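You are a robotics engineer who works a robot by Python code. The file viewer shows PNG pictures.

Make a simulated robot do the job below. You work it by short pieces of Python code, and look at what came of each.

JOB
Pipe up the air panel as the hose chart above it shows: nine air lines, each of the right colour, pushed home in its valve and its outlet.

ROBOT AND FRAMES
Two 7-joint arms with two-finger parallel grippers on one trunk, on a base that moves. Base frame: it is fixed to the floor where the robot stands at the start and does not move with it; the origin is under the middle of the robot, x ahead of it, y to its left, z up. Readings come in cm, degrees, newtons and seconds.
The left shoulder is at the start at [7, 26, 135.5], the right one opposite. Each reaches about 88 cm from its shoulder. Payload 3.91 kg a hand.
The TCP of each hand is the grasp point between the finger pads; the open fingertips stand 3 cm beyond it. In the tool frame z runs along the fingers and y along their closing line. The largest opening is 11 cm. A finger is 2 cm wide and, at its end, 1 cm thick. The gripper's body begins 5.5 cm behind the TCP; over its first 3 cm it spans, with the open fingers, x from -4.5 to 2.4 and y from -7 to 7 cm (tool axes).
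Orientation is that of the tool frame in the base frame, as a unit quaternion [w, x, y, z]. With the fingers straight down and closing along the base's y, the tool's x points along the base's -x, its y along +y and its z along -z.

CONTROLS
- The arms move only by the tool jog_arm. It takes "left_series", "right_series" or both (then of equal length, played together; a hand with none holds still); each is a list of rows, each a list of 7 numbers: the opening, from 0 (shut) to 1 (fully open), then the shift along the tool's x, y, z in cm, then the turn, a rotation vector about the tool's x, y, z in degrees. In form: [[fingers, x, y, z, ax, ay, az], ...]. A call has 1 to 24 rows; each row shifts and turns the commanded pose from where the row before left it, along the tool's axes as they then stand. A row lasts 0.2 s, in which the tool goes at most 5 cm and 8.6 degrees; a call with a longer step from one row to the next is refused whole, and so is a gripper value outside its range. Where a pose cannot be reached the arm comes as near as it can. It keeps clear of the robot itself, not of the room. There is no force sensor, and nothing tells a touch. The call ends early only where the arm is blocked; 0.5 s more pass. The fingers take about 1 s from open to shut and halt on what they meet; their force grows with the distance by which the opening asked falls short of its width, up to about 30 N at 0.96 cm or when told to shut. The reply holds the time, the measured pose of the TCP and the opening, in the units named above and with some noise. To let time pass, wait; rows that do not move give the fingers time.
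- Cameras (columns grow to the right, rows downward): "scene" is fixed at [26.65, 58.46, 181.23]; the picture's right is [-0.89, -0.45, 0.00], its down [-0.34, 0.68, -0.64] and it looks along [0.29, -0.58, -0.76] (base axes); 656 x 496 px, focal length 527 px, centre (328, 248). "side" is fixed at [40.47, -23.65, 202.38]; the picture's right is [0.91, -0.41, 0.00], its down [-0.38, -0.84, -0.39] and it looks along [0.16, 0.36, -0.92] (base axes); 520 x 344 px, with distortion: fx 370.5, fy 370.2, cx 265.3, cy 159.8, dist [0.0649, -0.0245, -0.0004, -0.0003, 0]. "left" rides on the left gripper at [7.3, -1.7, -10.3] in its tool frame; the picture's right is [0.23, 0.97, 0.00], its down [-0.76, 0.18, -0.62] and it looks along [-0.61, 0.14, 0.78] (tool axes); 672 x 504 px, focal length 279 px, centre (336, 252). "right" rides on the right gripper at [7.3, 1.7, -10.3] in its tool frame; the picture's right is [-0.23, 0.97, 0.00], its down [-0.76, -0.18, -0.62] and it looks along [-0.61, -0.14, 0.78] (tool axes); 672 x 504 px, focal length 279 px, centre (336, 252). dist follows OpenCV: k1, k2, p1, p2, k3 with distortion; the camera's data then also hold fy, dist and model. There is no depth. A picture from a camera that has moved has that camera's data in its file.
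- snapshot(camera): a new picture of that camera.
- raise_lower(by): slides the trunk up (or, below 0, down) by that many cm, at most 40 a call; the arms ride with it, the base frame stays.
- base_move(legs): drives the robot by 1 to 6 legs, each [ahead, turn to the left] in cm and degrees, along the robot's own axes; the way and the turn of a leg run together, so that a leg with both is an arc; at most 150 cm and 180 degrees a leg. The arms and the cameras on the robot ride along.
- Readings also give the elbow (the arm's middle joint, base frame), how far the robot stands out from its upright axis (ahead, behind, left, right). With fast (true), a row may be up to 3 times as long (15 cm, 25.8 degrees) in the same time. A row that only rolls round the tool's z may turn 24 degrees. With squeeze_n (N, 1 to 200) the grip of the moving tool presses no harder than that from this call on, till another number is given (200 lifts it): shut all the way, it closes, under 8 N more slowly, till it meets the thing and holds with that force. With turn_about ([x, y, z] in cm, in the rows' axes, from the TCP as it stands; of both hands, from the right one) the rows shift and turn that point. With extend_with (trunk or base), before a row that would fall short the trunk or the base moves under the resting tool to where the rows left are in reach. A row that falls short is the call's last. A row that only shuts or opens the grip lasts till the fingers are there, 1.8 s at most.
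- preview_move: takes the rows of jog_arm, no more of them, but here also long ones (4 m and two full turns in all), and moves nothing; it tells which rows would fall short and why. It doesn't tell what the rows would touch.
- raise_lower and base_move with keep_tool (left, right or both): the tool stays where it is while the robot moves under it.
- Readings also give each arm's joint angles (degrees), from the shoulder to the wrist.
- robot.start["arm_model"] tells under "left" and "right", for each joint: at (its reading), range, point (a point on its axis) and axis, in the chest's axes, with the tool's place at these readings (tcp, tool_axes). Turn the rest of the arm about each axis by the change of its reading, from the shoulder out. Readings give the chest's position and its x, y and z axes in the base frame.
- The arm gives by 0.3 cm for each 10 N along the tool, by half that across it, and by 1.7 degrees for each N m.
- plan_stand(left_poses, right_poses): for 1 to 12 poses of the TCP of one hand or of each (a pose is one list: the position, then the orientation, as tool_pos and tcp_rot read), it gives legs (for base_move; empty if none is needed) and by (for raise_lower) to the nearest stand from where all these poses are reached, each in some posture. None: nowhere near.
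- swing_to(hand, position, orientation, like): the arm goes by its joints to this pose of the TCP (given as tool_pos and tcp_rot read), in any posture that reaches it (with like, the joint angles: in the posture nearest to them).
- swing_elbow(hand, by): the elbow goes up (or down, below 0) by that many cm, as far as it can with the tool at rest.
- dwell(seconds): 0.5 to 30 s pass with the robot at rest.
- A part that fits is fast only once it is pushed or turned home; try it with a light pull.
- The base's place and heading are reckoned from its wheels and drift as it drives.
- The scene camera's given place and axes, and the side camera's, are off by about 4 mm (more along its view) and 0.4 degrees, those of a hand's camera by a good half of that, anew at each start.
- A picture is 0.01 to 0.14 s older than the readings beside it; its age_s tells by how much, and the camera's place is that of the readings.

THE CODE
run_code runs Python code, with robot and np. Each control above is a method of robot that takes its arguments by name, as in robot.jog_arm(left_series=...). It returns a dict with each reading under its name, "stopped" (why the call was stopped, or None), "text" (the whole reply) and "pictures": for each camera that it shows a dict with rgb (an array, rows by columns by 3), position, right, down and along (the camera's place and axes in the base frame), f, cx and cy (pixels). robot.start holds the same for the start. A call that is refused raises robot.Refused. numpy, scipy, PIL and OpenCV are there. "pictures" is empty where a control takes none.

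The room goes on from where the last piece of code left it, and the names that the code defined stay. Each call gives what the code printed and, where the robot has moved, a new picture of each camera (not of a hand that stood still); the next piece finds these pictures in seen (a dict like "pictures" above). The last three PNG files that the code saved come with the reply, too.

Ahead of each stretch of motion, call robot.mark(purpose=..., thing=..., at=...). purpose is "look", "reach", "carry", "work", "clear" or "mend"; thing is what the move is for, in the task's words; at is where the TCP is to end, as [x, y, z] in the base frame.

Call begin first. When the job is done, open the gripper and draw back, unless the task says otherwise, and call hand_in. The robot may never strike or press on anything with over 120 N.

Request:
begin()

```text
The code runs in /workdir/runs/start0.
time: 0.0
left_tool_pos: [55.0, 30.05, 143.28]
left_tcp_rot: [0.0, 0.0, 1.0, 0.0]
left_width: 11.01
left_joint angles: [145.7, 14.3, -144.1, 70.8, -83.6, 60.1, 122.6]
left_elbow: [29.95, 33.79, 164.88]
right_tool_pos: [37.07, -11.31, 137.28]
right_tcp_rot: [-0.001, 0.0, 1.0, 0.0]
right_width: 11.0
right_joint angles: [134.6, 19.8, -86.7, 119.0, -83.6, 45.5, -166.8]
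right_elbow: [32.77, -36.02, 161.41]
trunk travel left (down, up): [-86.5, 7.5]
robot x, y, heading: [0.01, 0.2, -0.0]
stands out: [60.4, 28.4, 41.6, 41.8]
chest position: [-0.05, 0.04, 135.44]
chest axes: [[1.0, 0.0, -0.0002], [0.0, 1.0, 0.0], [0.0002, 0.0, 1.0]]
at 0 s; pictures: scene, right, left, side
```

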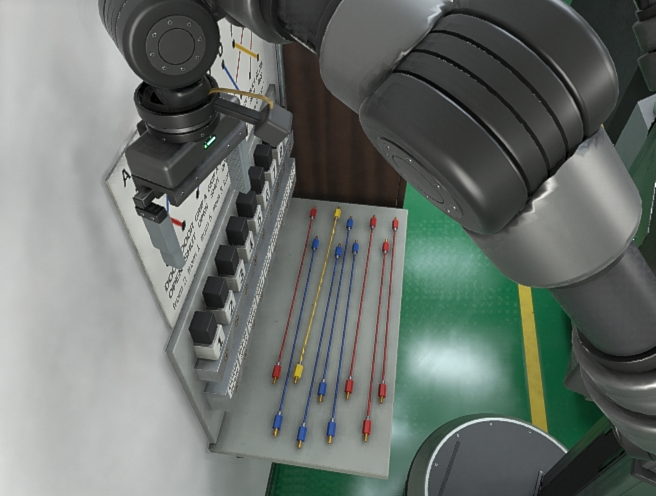

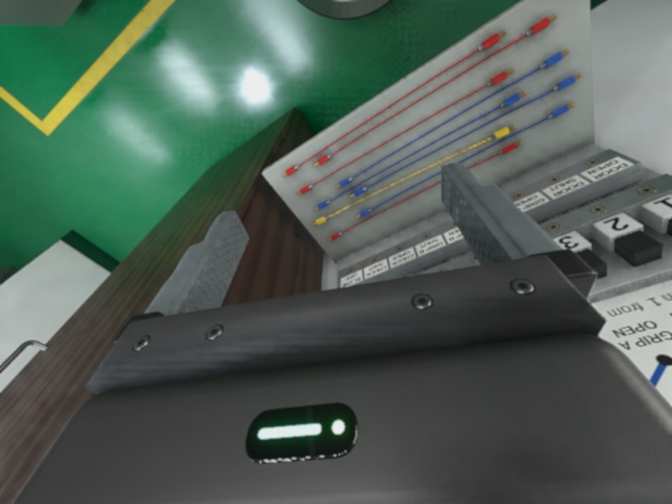

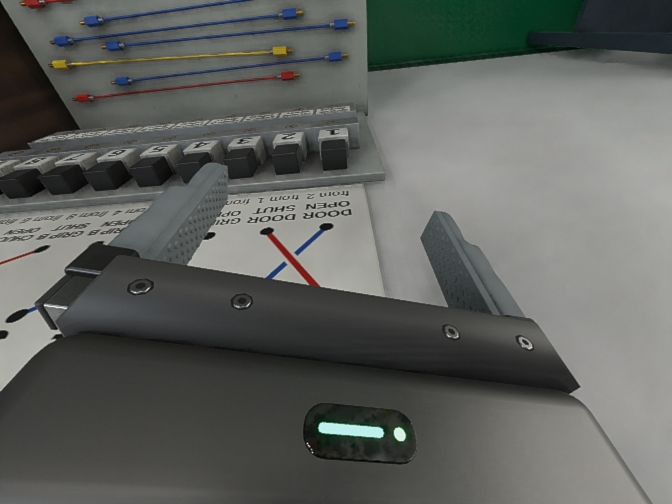

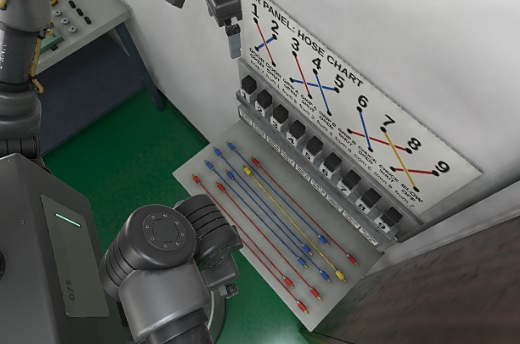

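```python
from PIL import Image
import json
print(robot.start.keys())
print(json.dumps(robot.start['arm_model'],default=str))
P=robot.start['pictures']
for k,v in P.items():
    print(k,{a:(b if a!='rgb' else b.shape) for a,b in v.items()})
def save(p,name,box=None,s=3):
    im=Image.fromarray(p['rgb'] if isinstance(p,dict) else p)
    if box: im=im.crop(box)
    im=im.resize((int(im.width*s),int(im.height*s)),Image.LANCZOS); im.save(name)
save(P['side'],'a.png',(220,0,500,260),5)
save(P['scene'],'b.png',(150,130,430,490),4)
save(P['left'],'c.png',(0,0,400,330),3.5)
```

```text
dict_keys(['stopped', 'text', 'time', 'left_tool_pos', 'left_tcp_rot', 'left_width', 'left_joint angles', 'left_elbow', 'right_tool_pos', 'right_tcp_rot', 'right_width', 'right_joint angles', 'right_elbow', 'trunk travel left (down, up)', 'robot x, y, heading', 'stands out', 'chest position', 'chest axes', 'pictures', 'arm_model'])
{"left": {"at": [145.7, 14.31, -144.12, 70.8, -83.65, 60.09, 122.62], "range": [[-66.0, 170.0], [-23.0, 147.0], [-147.0, 147.0], [2.0, 144.0], [-84.0, 84.0], [-115.0, 115.0], [-172.0, 172.0]], "point": [[6.98, 18.77, 0.01], [6.98, 26.01, 0.01], [13.18, 28.81, 9.1], [29.97, 33.6, 29.26], [51.43, 24.34, 30.67], [55.05, 30.0, 26.8], [55.05, 30.0, 21.3]], "axis": [[0.0, -1.0, 0.0], [-0.8261, 0.0, 0.5635], [-0.546, -0.2471, -0.8005], [0.3713, 0.7852, -0.4956], [-0.2686, -0.4201, -0.8668], [-0.8423, 0.5391, -0.0002], [-0.0002, 0.0001, 1.0]], "slides": [false, false, false, false, false, false, false], "tcp": [55.05, 30.0, 7.8], "tool_axes": [[-1.0, 0.0, -0.0002], [0.0, 1.0, -0.0001], [0.0002, -0.0001, -1.0]]}, "right": {"at": [134.59, 19.78, -86.69, 118.98, -83.65, 45.5, -166.8], "range": [[-66.0, 170.0], [-23.0, 147.0], [-147.0, 147.0], [2.0, 144.0], [-84.0, 84.0], [-115.0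, 115.0], [-172.0, 172.0]], "point": [[6.98, -18.78, 0.01], [6.98, -26.02, 0.01], [14.58, -29.86, 7.51], [32.95, -35.92, 25.87], [31.59, -12.55, 26.31], [36.98, -11.28, 20.87], [36.97, -11.28, 15.37]], "axis": [[0.0, -1.0, 0.0], [0.7022, 0.0, -0.712], [0.67, -0.3385, 0.6607], [-0.7149, -0.0543, 0.6971], [0.683, 0.1591, 0.7129], [-0.2278, 0.9737, 0.001], [-0.0007, 0.0008, -1.0]], "slides": [false, false, false, false, false, false, false], "tcp": [36.96, -11.27, 1.87], "tool_axes": [[-1.0, 0.0005, 0.0007], [0.0005, 1.0, 0.0008], [-0.0007, 0.0008, -1.0]]}}
scene {'position': array([ 26.65,  58.46, 181.23]), 'right': array([-0.8942, -0.4476,  0.    ]), 'down': array([-0.3423,  0.6839, -0.6443]), 'along': array([ 0.2884, -0.5762, -0.7647]), 'f': 526.9, 'cx': 328.0, 'cy': 248.0, 'age_s': 0.019, 'rgb': (496, 656, 3)}
right {'position': array([ 29.84,  -9.42, 147.55]), 'right': array([ 2.273e-01,  9.738e-01, -8.000e-04]), 'down': array([ 0.7626, -0.1776,  0.6219]), 'along': array([ 0.6056, -0.142 , -0.7831]), 'f': 279.3, 'cx': 336.0, 'cy': 252.0, 'age_s': 0.045, 'rgb': (504, 672, 3)}
left {'position': array([ 47.65,  28.39, 153.75]), 'right': array([-2.275e-01,  9.737e-01,  9.000e-04]), 'down': array([0.7622, 0.1775, 0.6226]), 'along': array([ 0.6061,  0.1423, -0.7825]), 'f': 279.3, 'cx': 336.0, 'cy': 252.0, 'age_s': 0.017, 'rgb': (504, 672, 3)}
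side {'position': array([ 40.47, -23.65, 202.38]), 'right': array([ 0.9124, -0.4093,  0.    ]), 'down': array([-0.3767, -0.8397, -0.3911]), 'along': array([ 0.1601,  0.3569, -0.9203]), 'f': 370.5, 'cx': 265.3, 'cy': 159.8, 'fy': 370.2, 'dist': array([ 0.0649, -0.0245, -0.0004, -0.0003,  0.    ]), 'model': 'radial', 'age_s': 0.044, 'rgb': (344, 520, 3)}
at 0 s; pictures: a.png, b.png, c.png
```

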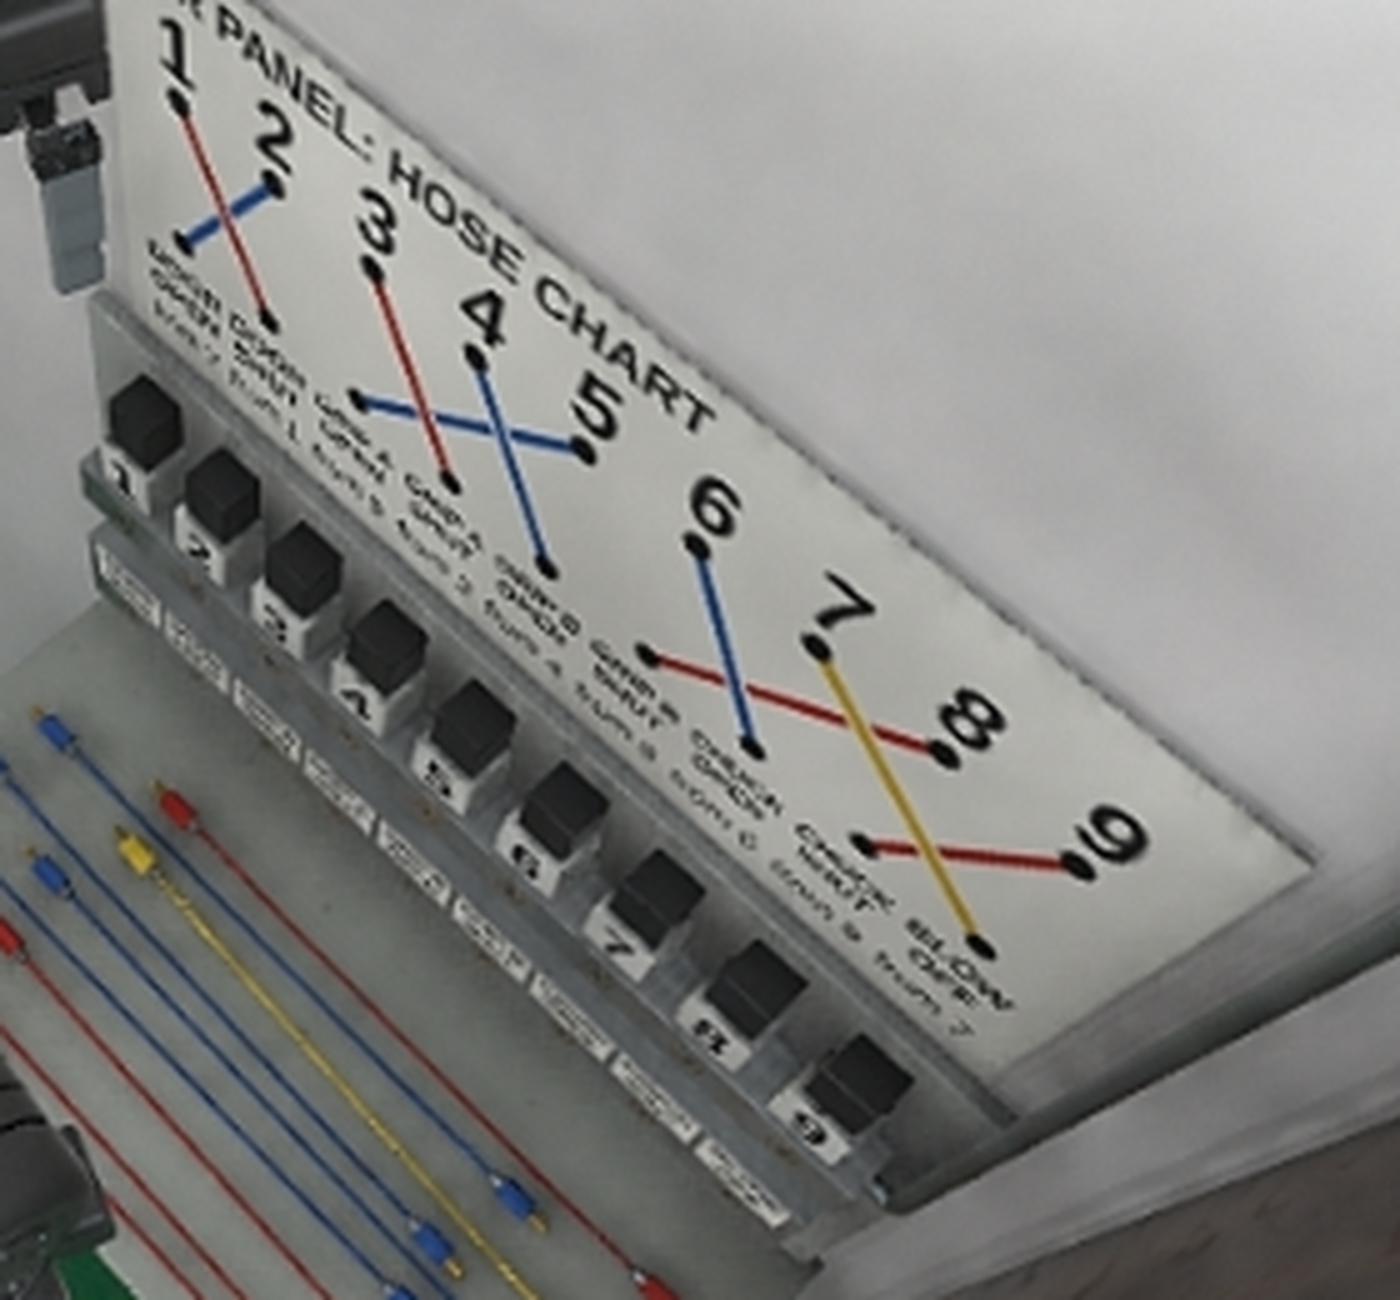

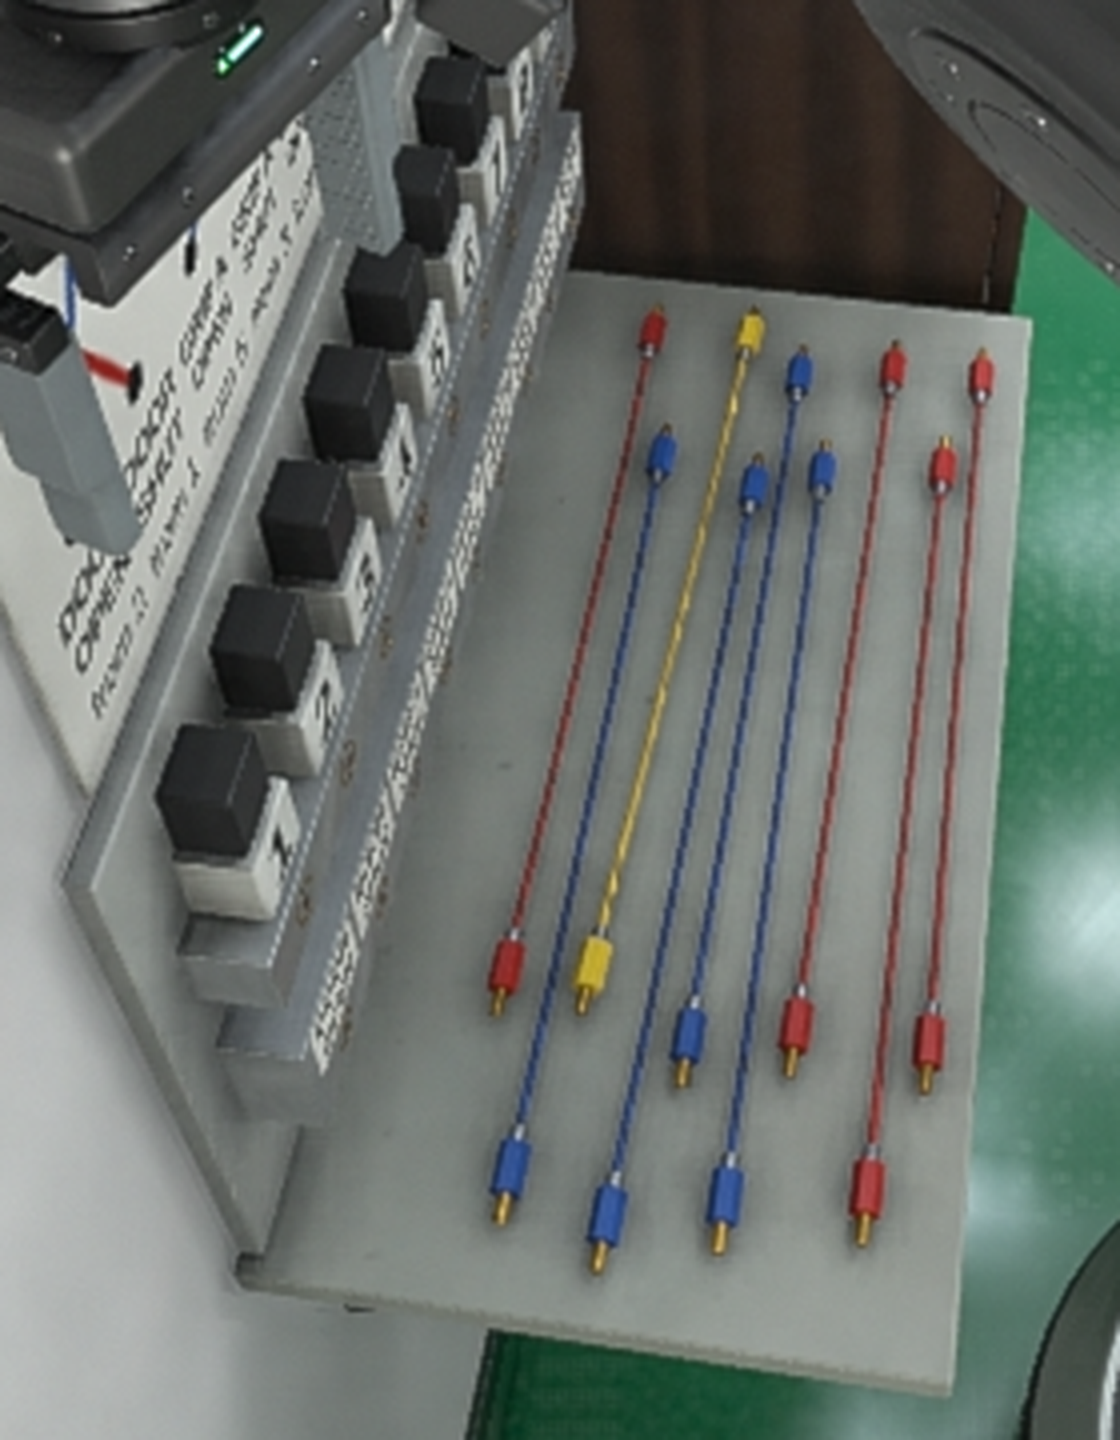

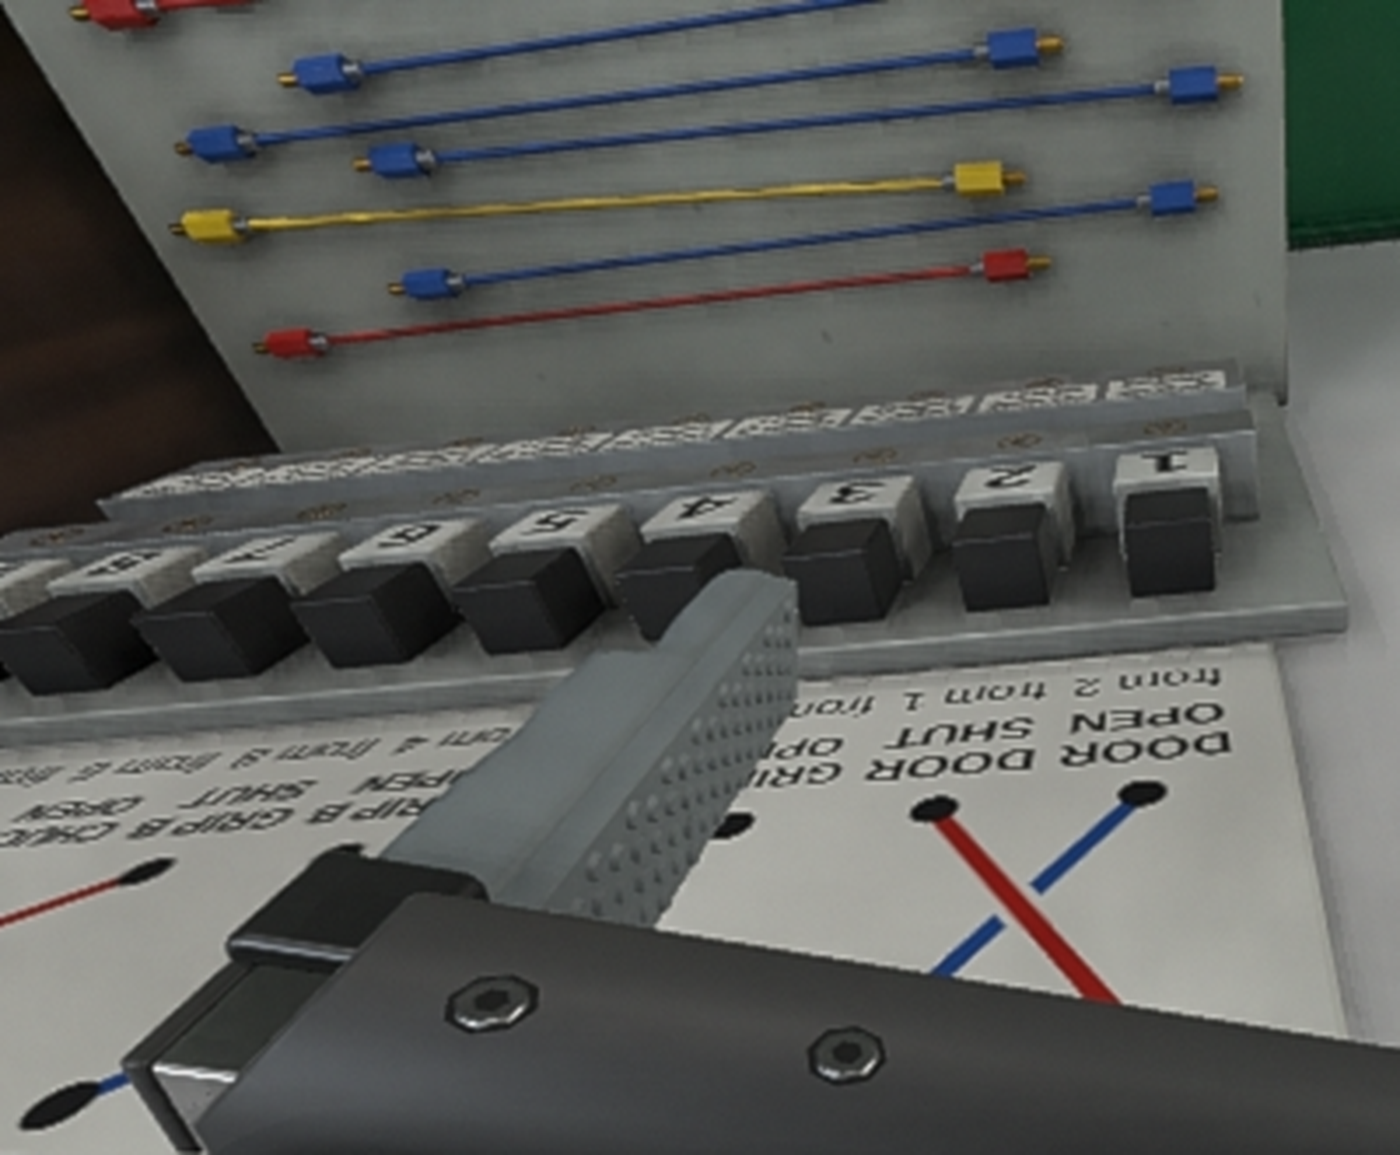

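```python
import cv2
def avg(cam,n=6):
    ps=[robot.snapshot(camera=cam) for i in range(n)]
    ps=[p['pictures'][cam] for p in ps]
    p=dict(ps[-1]); p['rgb']=np.mean([q['rgb'].astype(float) for q in ps],0).round().astype(np.uint8)
    for k in ('position','right','down','along'): p[k]=np.mean([q[k] for q in ps],0)
    return p
S0={c:avg(c) for c in ('scene','side','left','right')}
def ray(p,u,v):
    x=(u-p['cx'])/p['f']; y=(v-p['cy'])/p.get('fy',p['f'])
    if 'dist' in p:
        K=np.array([[p['f'],0,p['cx']],[0,p['fy'],p['cy']],[0,0,1.]])
        x,y=cv2.undistortPoints(np.array([[[u,v]]],float),K,np.array(p['dist']))[0,0]
    d=p['right']*x+p['down']*y+p['along']
    return np.array(p['position'],float),d/np.linalg.norm(d)
def proj(p,X):
    d=np.array(X,float)-p['position']; c=np.stack([d@p['right'],d@p['down'],d@p['along']],-1)
    x=c[...,0]/c[...,2]; y=c[...,1]/c[...,2]
    if 'dist' in p:
        k1,k2,p1,p2,k3=p['dist']; r=x*x+y*y; g=1+k1*r+k2*r*r
        x,y=x*g+2*p1*x*y+p2*(r+2*x*x), y*g+p1*(r+2*y*y)+2*p2*x*y
    return np.stack([p['cx']+p['f']*x,p['cy']+p.get('fy',p['f'])*y],-1)
def tri(obs):
    A=np.zeros((3,3));b=np.zeros(3);rs=[]
    for p,u,v in obs:
        o,d=ray(p,u,v); M=np.eye(3)-np.outer(d,d); A+=M;b+=M@o; rs.append((o,M))
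    X=np.linalg.solve(A,b)
    return X,[round(float(np.linalg.norm(M@(X-o))),2) for o,M in rs]
def onplane(p,u,v,axis,val):
    o,d=ray(p,u,v); t=(val-o[axis])/d[axis]; return o+t*d
from PIL import ImageDraw
def grid(p,name,box,s=4,step=20,pts=None):
    im=Image.fromarray(p['rgb']).crop(box); im=im.resize((int(im.width*s),int(im.height*s)),Image.BICUBIC)
    d=ImageDraw.Draw(im)
    for u in range((box[0]//step+1)*step,box[2],step):
        d.line([((u+.5-box[0])*s,0),((u+.5-box[0])*s,8)],fill=(255,0,255)); d.text(((u-box[0])*s,9),str(u),fill=(255,0,255))
    for v in range((box[1]//step+1)*step,box[3],step):
        d.line([(0,(v+.5-box[1])*s),(8,(v+.5-box[1])*s)],fill=(255,0,255)); d.text((9,(v-box[1])*s),str(v),fill=(255,0,255))
    if pts is not None:
        for u,v in pts:
            x=(u+.5-box[0])*s;y=(v+.5-box[1])*s
            d.line([(x-4,y),(x+4,y)],fill=(0,255,0));d.line([(x,y-4),(x,y+4)],fill=(0,255,0))
    im.save(name)
grid(S0['right'],'a.png',(250,0,672,310),3.5)
grid(S0['side'],'b.png',(160,60,430,340),5)
grid(S0['left'],'c.png',(0,0,400,210),4)
```

```text
at 0 s; pictures: a.png, b.png, c.png
```

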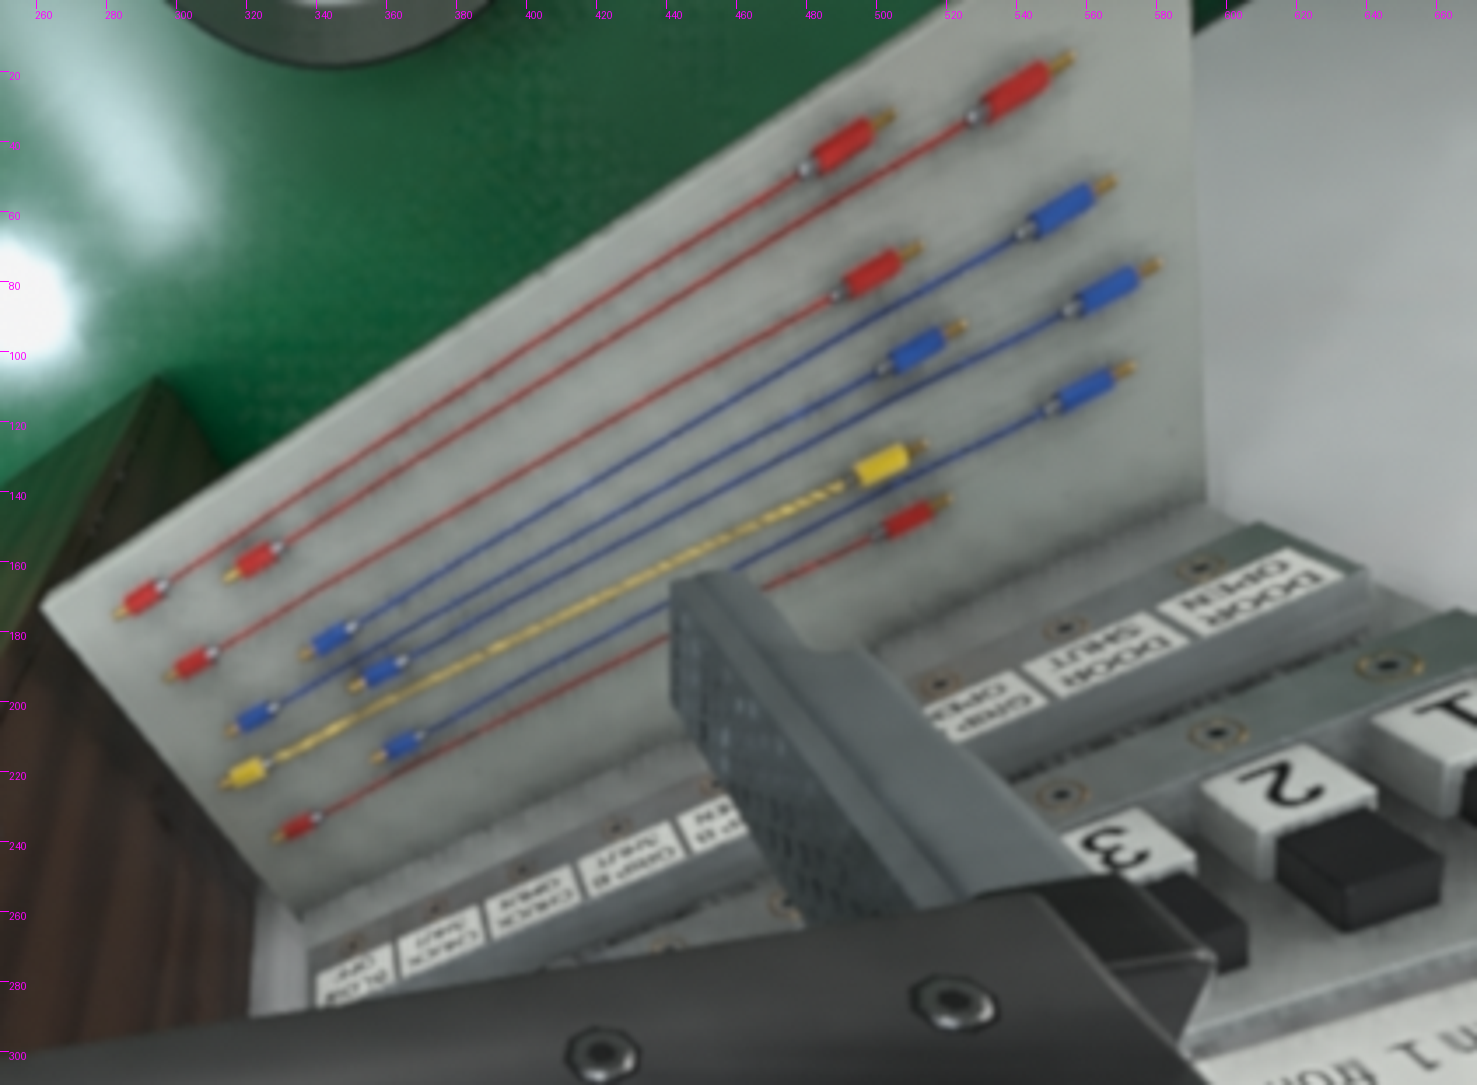

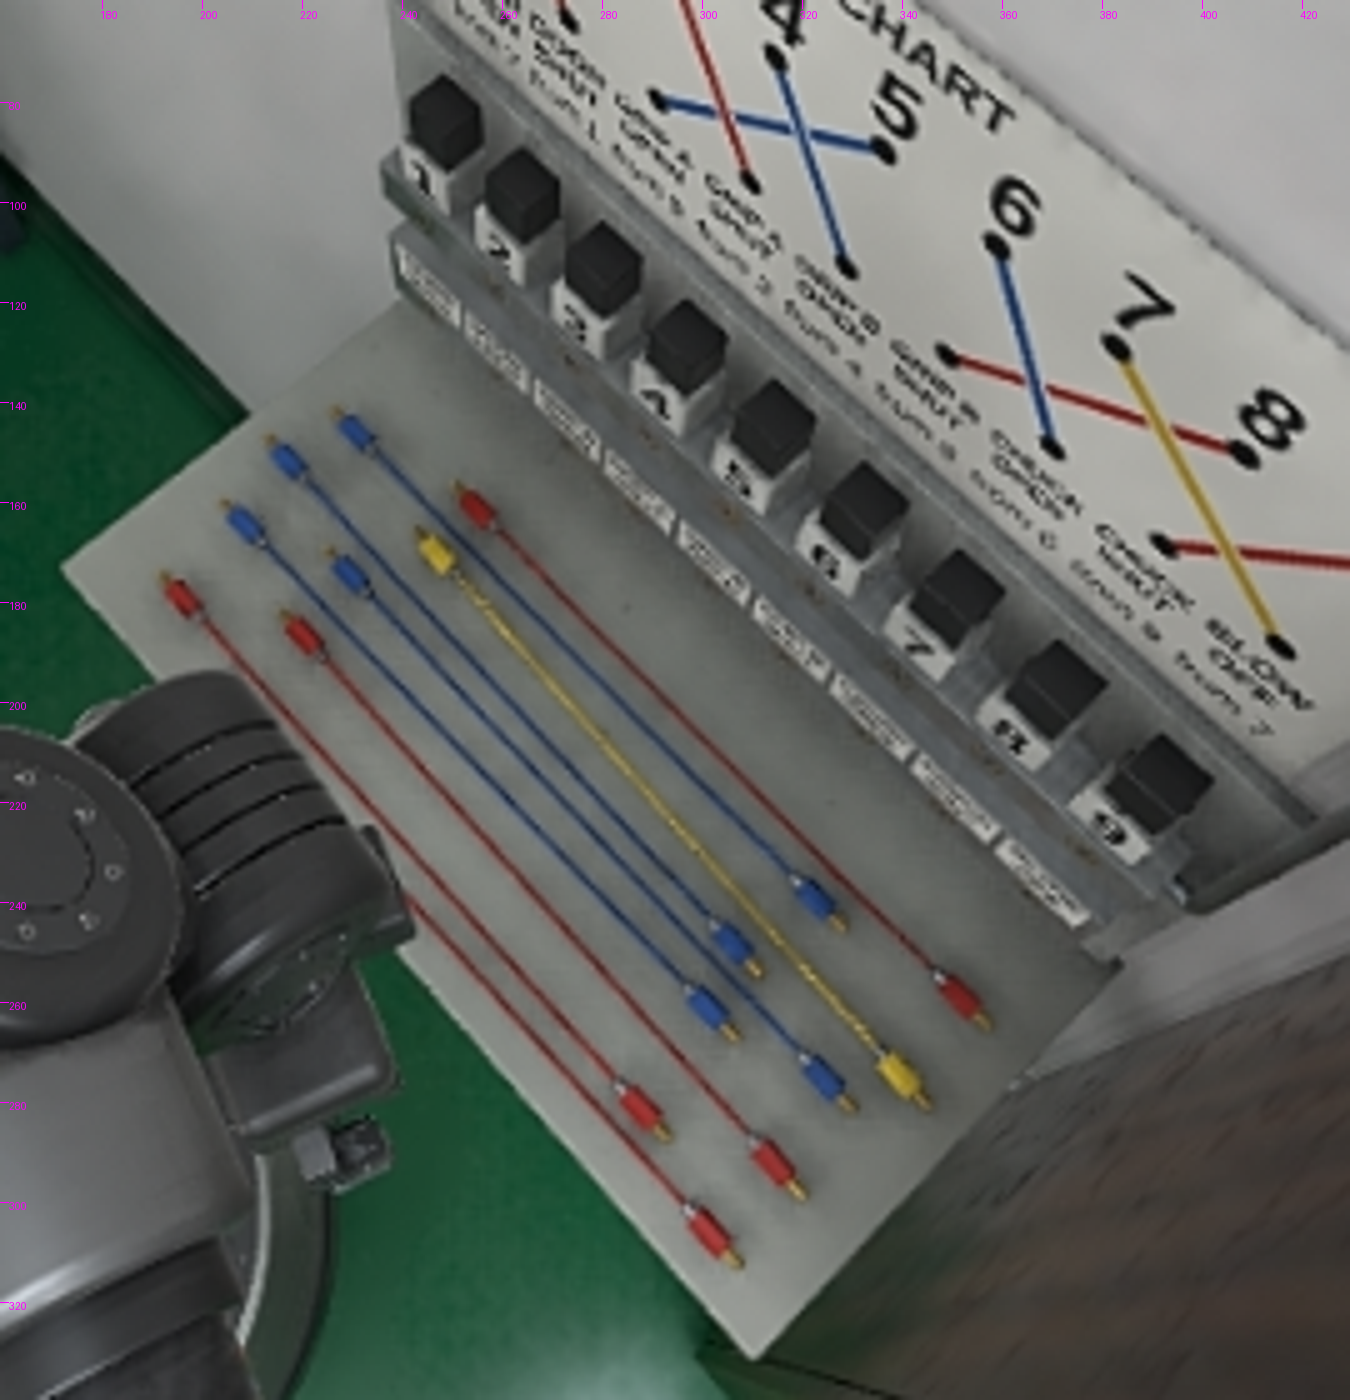

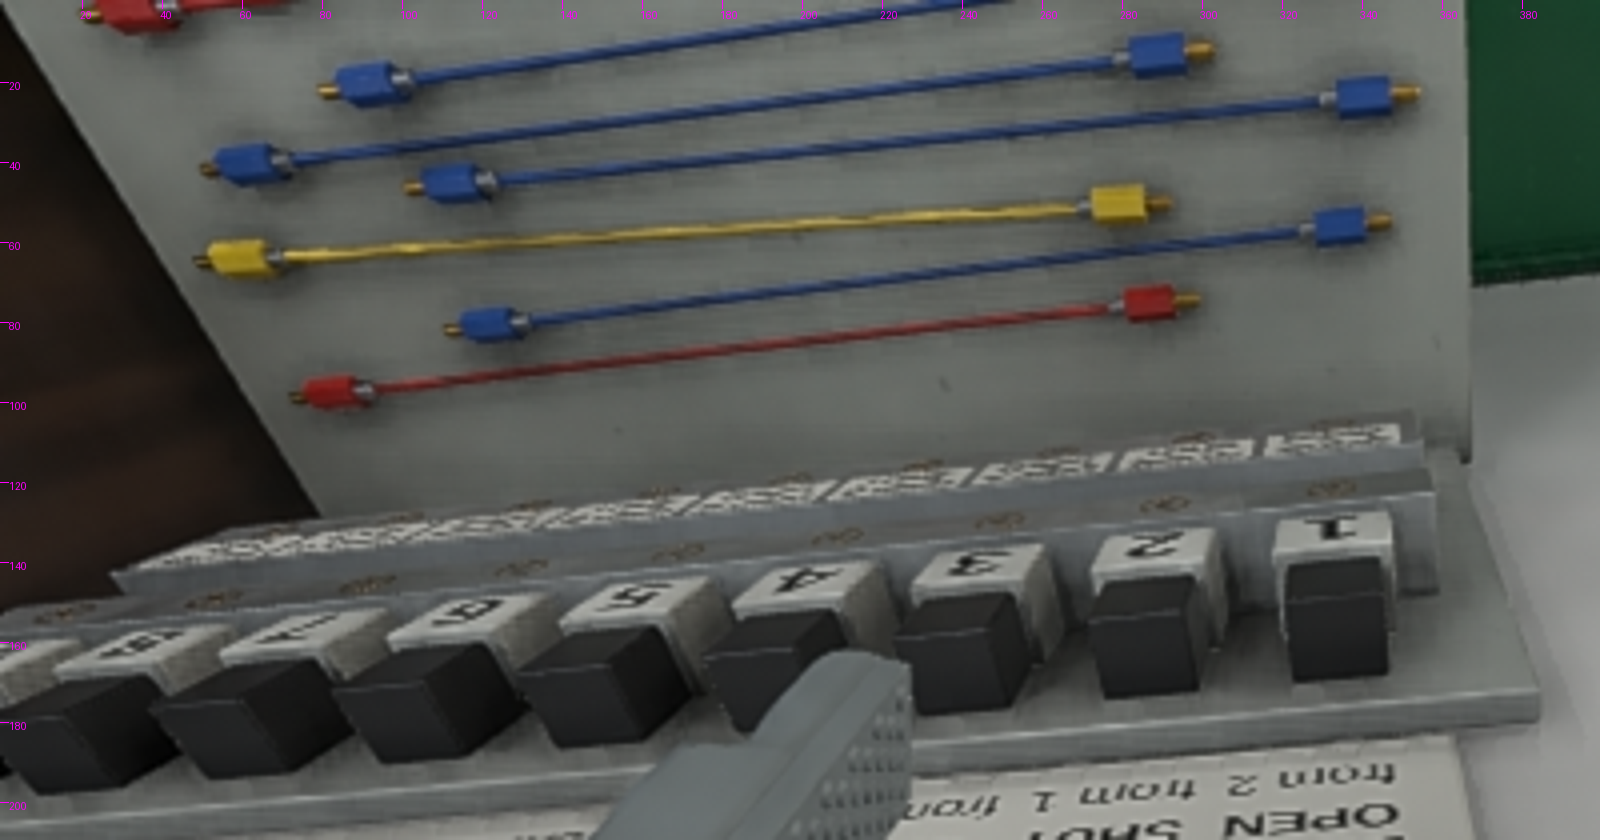

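```python
def cv(pts,s,off): return [None if q is None else (q[0]/s+off[0]-.5,q[1]/s+off[1]-.5) for q in pts]
O={}
O['scene']=cv([(507,967),(652,331),(511,1166),(661,455),(593,964),(749,333),(608,1213),(753,485),(688,1034),(798,372),(726,1195),(822,468),(797,1023),(893,367),(868,1188),(942,467),(929,1041),(981,377)],4,(150,130))
O['right']=cv([(908,518),(297,826),(1085,390),(400,746),(882,465),(246,772),(1108,290),(380,671),(917,350),(253,716),(1062,208),(328,639),(873,273),(193,664),(1015,88),(255,560),(843,145),(143,598)],3.5,(250,0))
O['side']=cv([(477,508),(962,998),(356,432),(818,902),(436,552),(900,1076),(288,459),(734,944),(349,572),(825,1080),(244,524),(708,1008),(301,636),(774,1163),(182,597),(641,1108),None,(709,1236)],5,(160,60))
O['left']=cv([(1149,302),(330,392),(1340,226),(487,324),(1118,204),(238,259),(1364,96),(454,183),(1157,54),(246,164),None,(366,84)]+[None]*6,4,(0,0))
np.set_printoptions(precision=2,suppress=True,linewidth=160)
PL=[]
for i in range(18):
    X,r=tri([(S0[c],*O[c][i]) for c in O if O[c][i]]); PL.append(X); print(i//2,'LR'[i%2],X,r)
PL=np.array(PL)
print([np.linalg.norm(PL[2*i]-PL[2*i+1]).round(2) for i in range(9)])
# ports
V={'right':cv([(1388,665),(1216,733),(1061,795)],3.5,(250,0)),'left':cv([(1330,488),(1164,505),(1000,521)],4,(0,0)),'scene':cv([(305,905),(348,763),(387,637)],4,(150,130))}
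for i in range(3): print('V',i+1,tri([(S0[c],*V[c][i]) for c in V]))
V={'right':cv([(1200,568),(1065,628),(940,684)],3.5,(250,0)),'left':cv([(1325,425),(1190,438),(1057,452)],4,(0,0)),'scene':cv([(345,1030),(383,900),None],4,(150,130))}
for i in range(3): print('O',i+1,tri([(S0[c],*V[c][i]) for c in V if V[c][i]]))
# shelf corners
print('front left',tri([(S0['scene'],948/4+150,1385/4+130),(S0['side'],62/5+160,568/5+60)]))
print('front right',tri([(S0['scene'],1031/4+150,319/4+130),(S0['side'],754/5+160,1360/5+60),(S0['right'],41/3.5+250,604/3.5)]))
print('back left',tri([(S0['scene'],240/4+150,1270/4+130),(S0['left'],1470/4,460/4)]))
print('panel top left',tri([(S0['scene'],90/4+150,888/4+130),(S0['left'],1538/4,690/4)]))
```

```text
0 L [56.54 20.92 89.23] [0.16, 0.23, 0.37, 0.31]
0 R [ 70.02 -19.44  89.17] [0.2, 0.37, 0.44, 0.29]
1 L [51.42 29.31 89.25] [0.09, 0.21, 0.34, 0.27]
1 R [ 64.98 -10.97  89.14] [0.22, 0.27, 0.36, 0.25]
2 L [52.91 19.03 89.41] [0.17, 0.2, 0.36, 0.29]
2 R [ 64.64 -21.81  89.29] [0.2, 0.35, 0.32, 0.3]
3 L [46.54 29.27 89.3 ] [0.1, 0.2, 0.36, 0.25]
3 R [ 59.21 -11.21  89.15] [0.17, 0.27, 0.36, 0.18]
4 L [47.22 20.13 89.3 ] [0.14, 0.19, 0.33, 0.28]
4 R [ 60.57 -20.23  89.2 ] [0.12, 0.38, 0.32, 0.24]
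5 L [42.23 26.28 89.1 ] [0.07, 0.19, 0.24]
5 R [ 56.16 -13.96  89.37] [0.17, 0.24, 0.31, 0.2]
6 L [42.88 17.47 89.22] [0.05, 0.15, 0.18]
6 R [ 55.79 -22.99  89.19] [0.28, 0.21, 0.32]
7 L [36.75 23.13 89.  ] [0.08, 0.21, 0.27]
7 R [ 50.17 -17.26  89.01] [0.22, 0.13, 0.29]
8 L [37.04 15.38 88.94] [0.05, 0.05]
8 R [ 50.83 -24.83  88.93] [0.24, 0.26, 0.24]
[np.float64(42.55), np.float64(42.51), np.float64(42.5), np.float64(42.42), np.float64(42.5), np.float64(42.58), np.float64(42.47), np.float64(42.56), np.float64(42.51)]
V 1 (array([ 57.94,  30.46, 109.8 ]), [0.11, 0.22, 0.15])
V 2 (array([ 59.86,  24.54, 109.9 ]), [0.09, 0.15, 0.08])
V 3 (array([ 61.76,  18.68, 109.98]), [0.07, 0.15, 0.08])
O 1 (array([57.93, 30.29, 98.97]), [0.21, 0.4, 0.23])
O 2 (array([59.8 , 24.48, 99.01]), [0.15, 0.32, 0.2])
O 3 (array([61.68, 18.59, 99.28]), [0.14, 0.14])
front left (array([30.34, 28.87, 87.6 ]), [0.1, 0.1])
front right (array([ 50.27, -31.65,  87.72]), [0.49, 0.43, 0.37])
back left (array([60.09, 38.37, 87.64]), [0.13, 0.13])
panel top left (array([ 59.72,  37.41, 120.49]), [0.05, 0.05])
at 0 s; pictures: none, as the robot has not moved
```

```python
import time
from scipy.spatial.transform import Rotation as Rot
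AM=robot.start['arm_model']
def fk(h,q,chest=None,allp=False):
    m=AM[h]; R=np.eye(3); t=np.zeros(3); pts=[];axs=[]
    for i in range(7):
        a=np.array(m['axis'][i]);a=a/np.linalg.norm(a); p=np.array(m['point'][i])
        pts.append(R@p+t); axs.append(R@a)
        an=np.radians(q[i]-m['at'][i]); K=np.array([[0,-a[2],a[1]],[a[2],0,-a[0]],[-a[1],a[0],0]])
        Ri=np.eye(3)+np.sin(an)*K+(1-np.cos(an))*K@K
        t=R@(p-Ri@p)+t; R=R@Ri
    T=R@np.array(m['tcp'])+t; RT=R@np.array(m['tool_axes']).T
    pts=np.array(pts);axs=np.array(axs)
    if chest is not None:
        c,Rc=chest; T=Rc@T+c; RT=Rc@RT; pts=pts@Rc.T+c; axs=axs@Rc.T
    return (T,RT,pts,axs) if allp else (T,RT)
for h in AM:
    T,R,p,a=fk(h,[0]*7,allp=True); print(h,T,'\n',R,'\n',np.c_[p,a])
print(robot.preview_move(left_series=[[1,5,0,10,0,0,0]]))
grid(S0['scene'],'a.png',(80,0,330,290),5)
grid(S0['side'],'b.png',(0,0,520,344),2.7)
grid(S0['right'],'c.png',(0,0,672,504),2)
```

```text
left [  6.98  26.   -87.8 ] 
 [[-1.  0. -0.]
 [ 0.  1.  0.]
 [ 0.  0. -1.]] 
 [[  6.98  18.77   0.01   0.    -1.     0.  ]
 [  6.98  26.01   0.01   1.     0.     0.  ]
 [  6.98  26.   -11.34  -0.     0.     1.  ]
 [ 10.08  26.   -37.83  -0.    -1.     0.  ]
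 [  6.98  26.   -61.04   1.    -0.     0.  ]
 [  6.99  26.   -68.8   -0.    -1.    -0.  ]
 [  6.99  26.   -74.3    0.    -0.     1.  ]]
right [  6.99 -26.04 -87.8 ] 
 [[-1. -0.  0.]
 [-0.  1. -0.]
 [-0. -0. -1.]] 
 [[  6.98 -18.78   0.01   0.    -1.     0.  ]
 [  6.98 -26.02   0.01  -1.     0.    -0.  ]
 [  6.99 -26.02 -11.34   0.    -0.    -1.  ]
 [ 10.08 -26.02 -37.83   0.    -1.     0.  ]
 [  6.99 -26.03 -61.03  -1.    -0.    -0.  ]
 [  6.98 -26.04 -68.8    0.    -1.     0.  ]
 [  6.99 -26.03 -74.3    0.    -0.    -1.  ]]
{'stopped': None, 'text': 'every row is in reach', 'every row is in reach': '', 'pictures': {}}
at 0 s; pictures: scene, side, a.png, b.png, c.png
```

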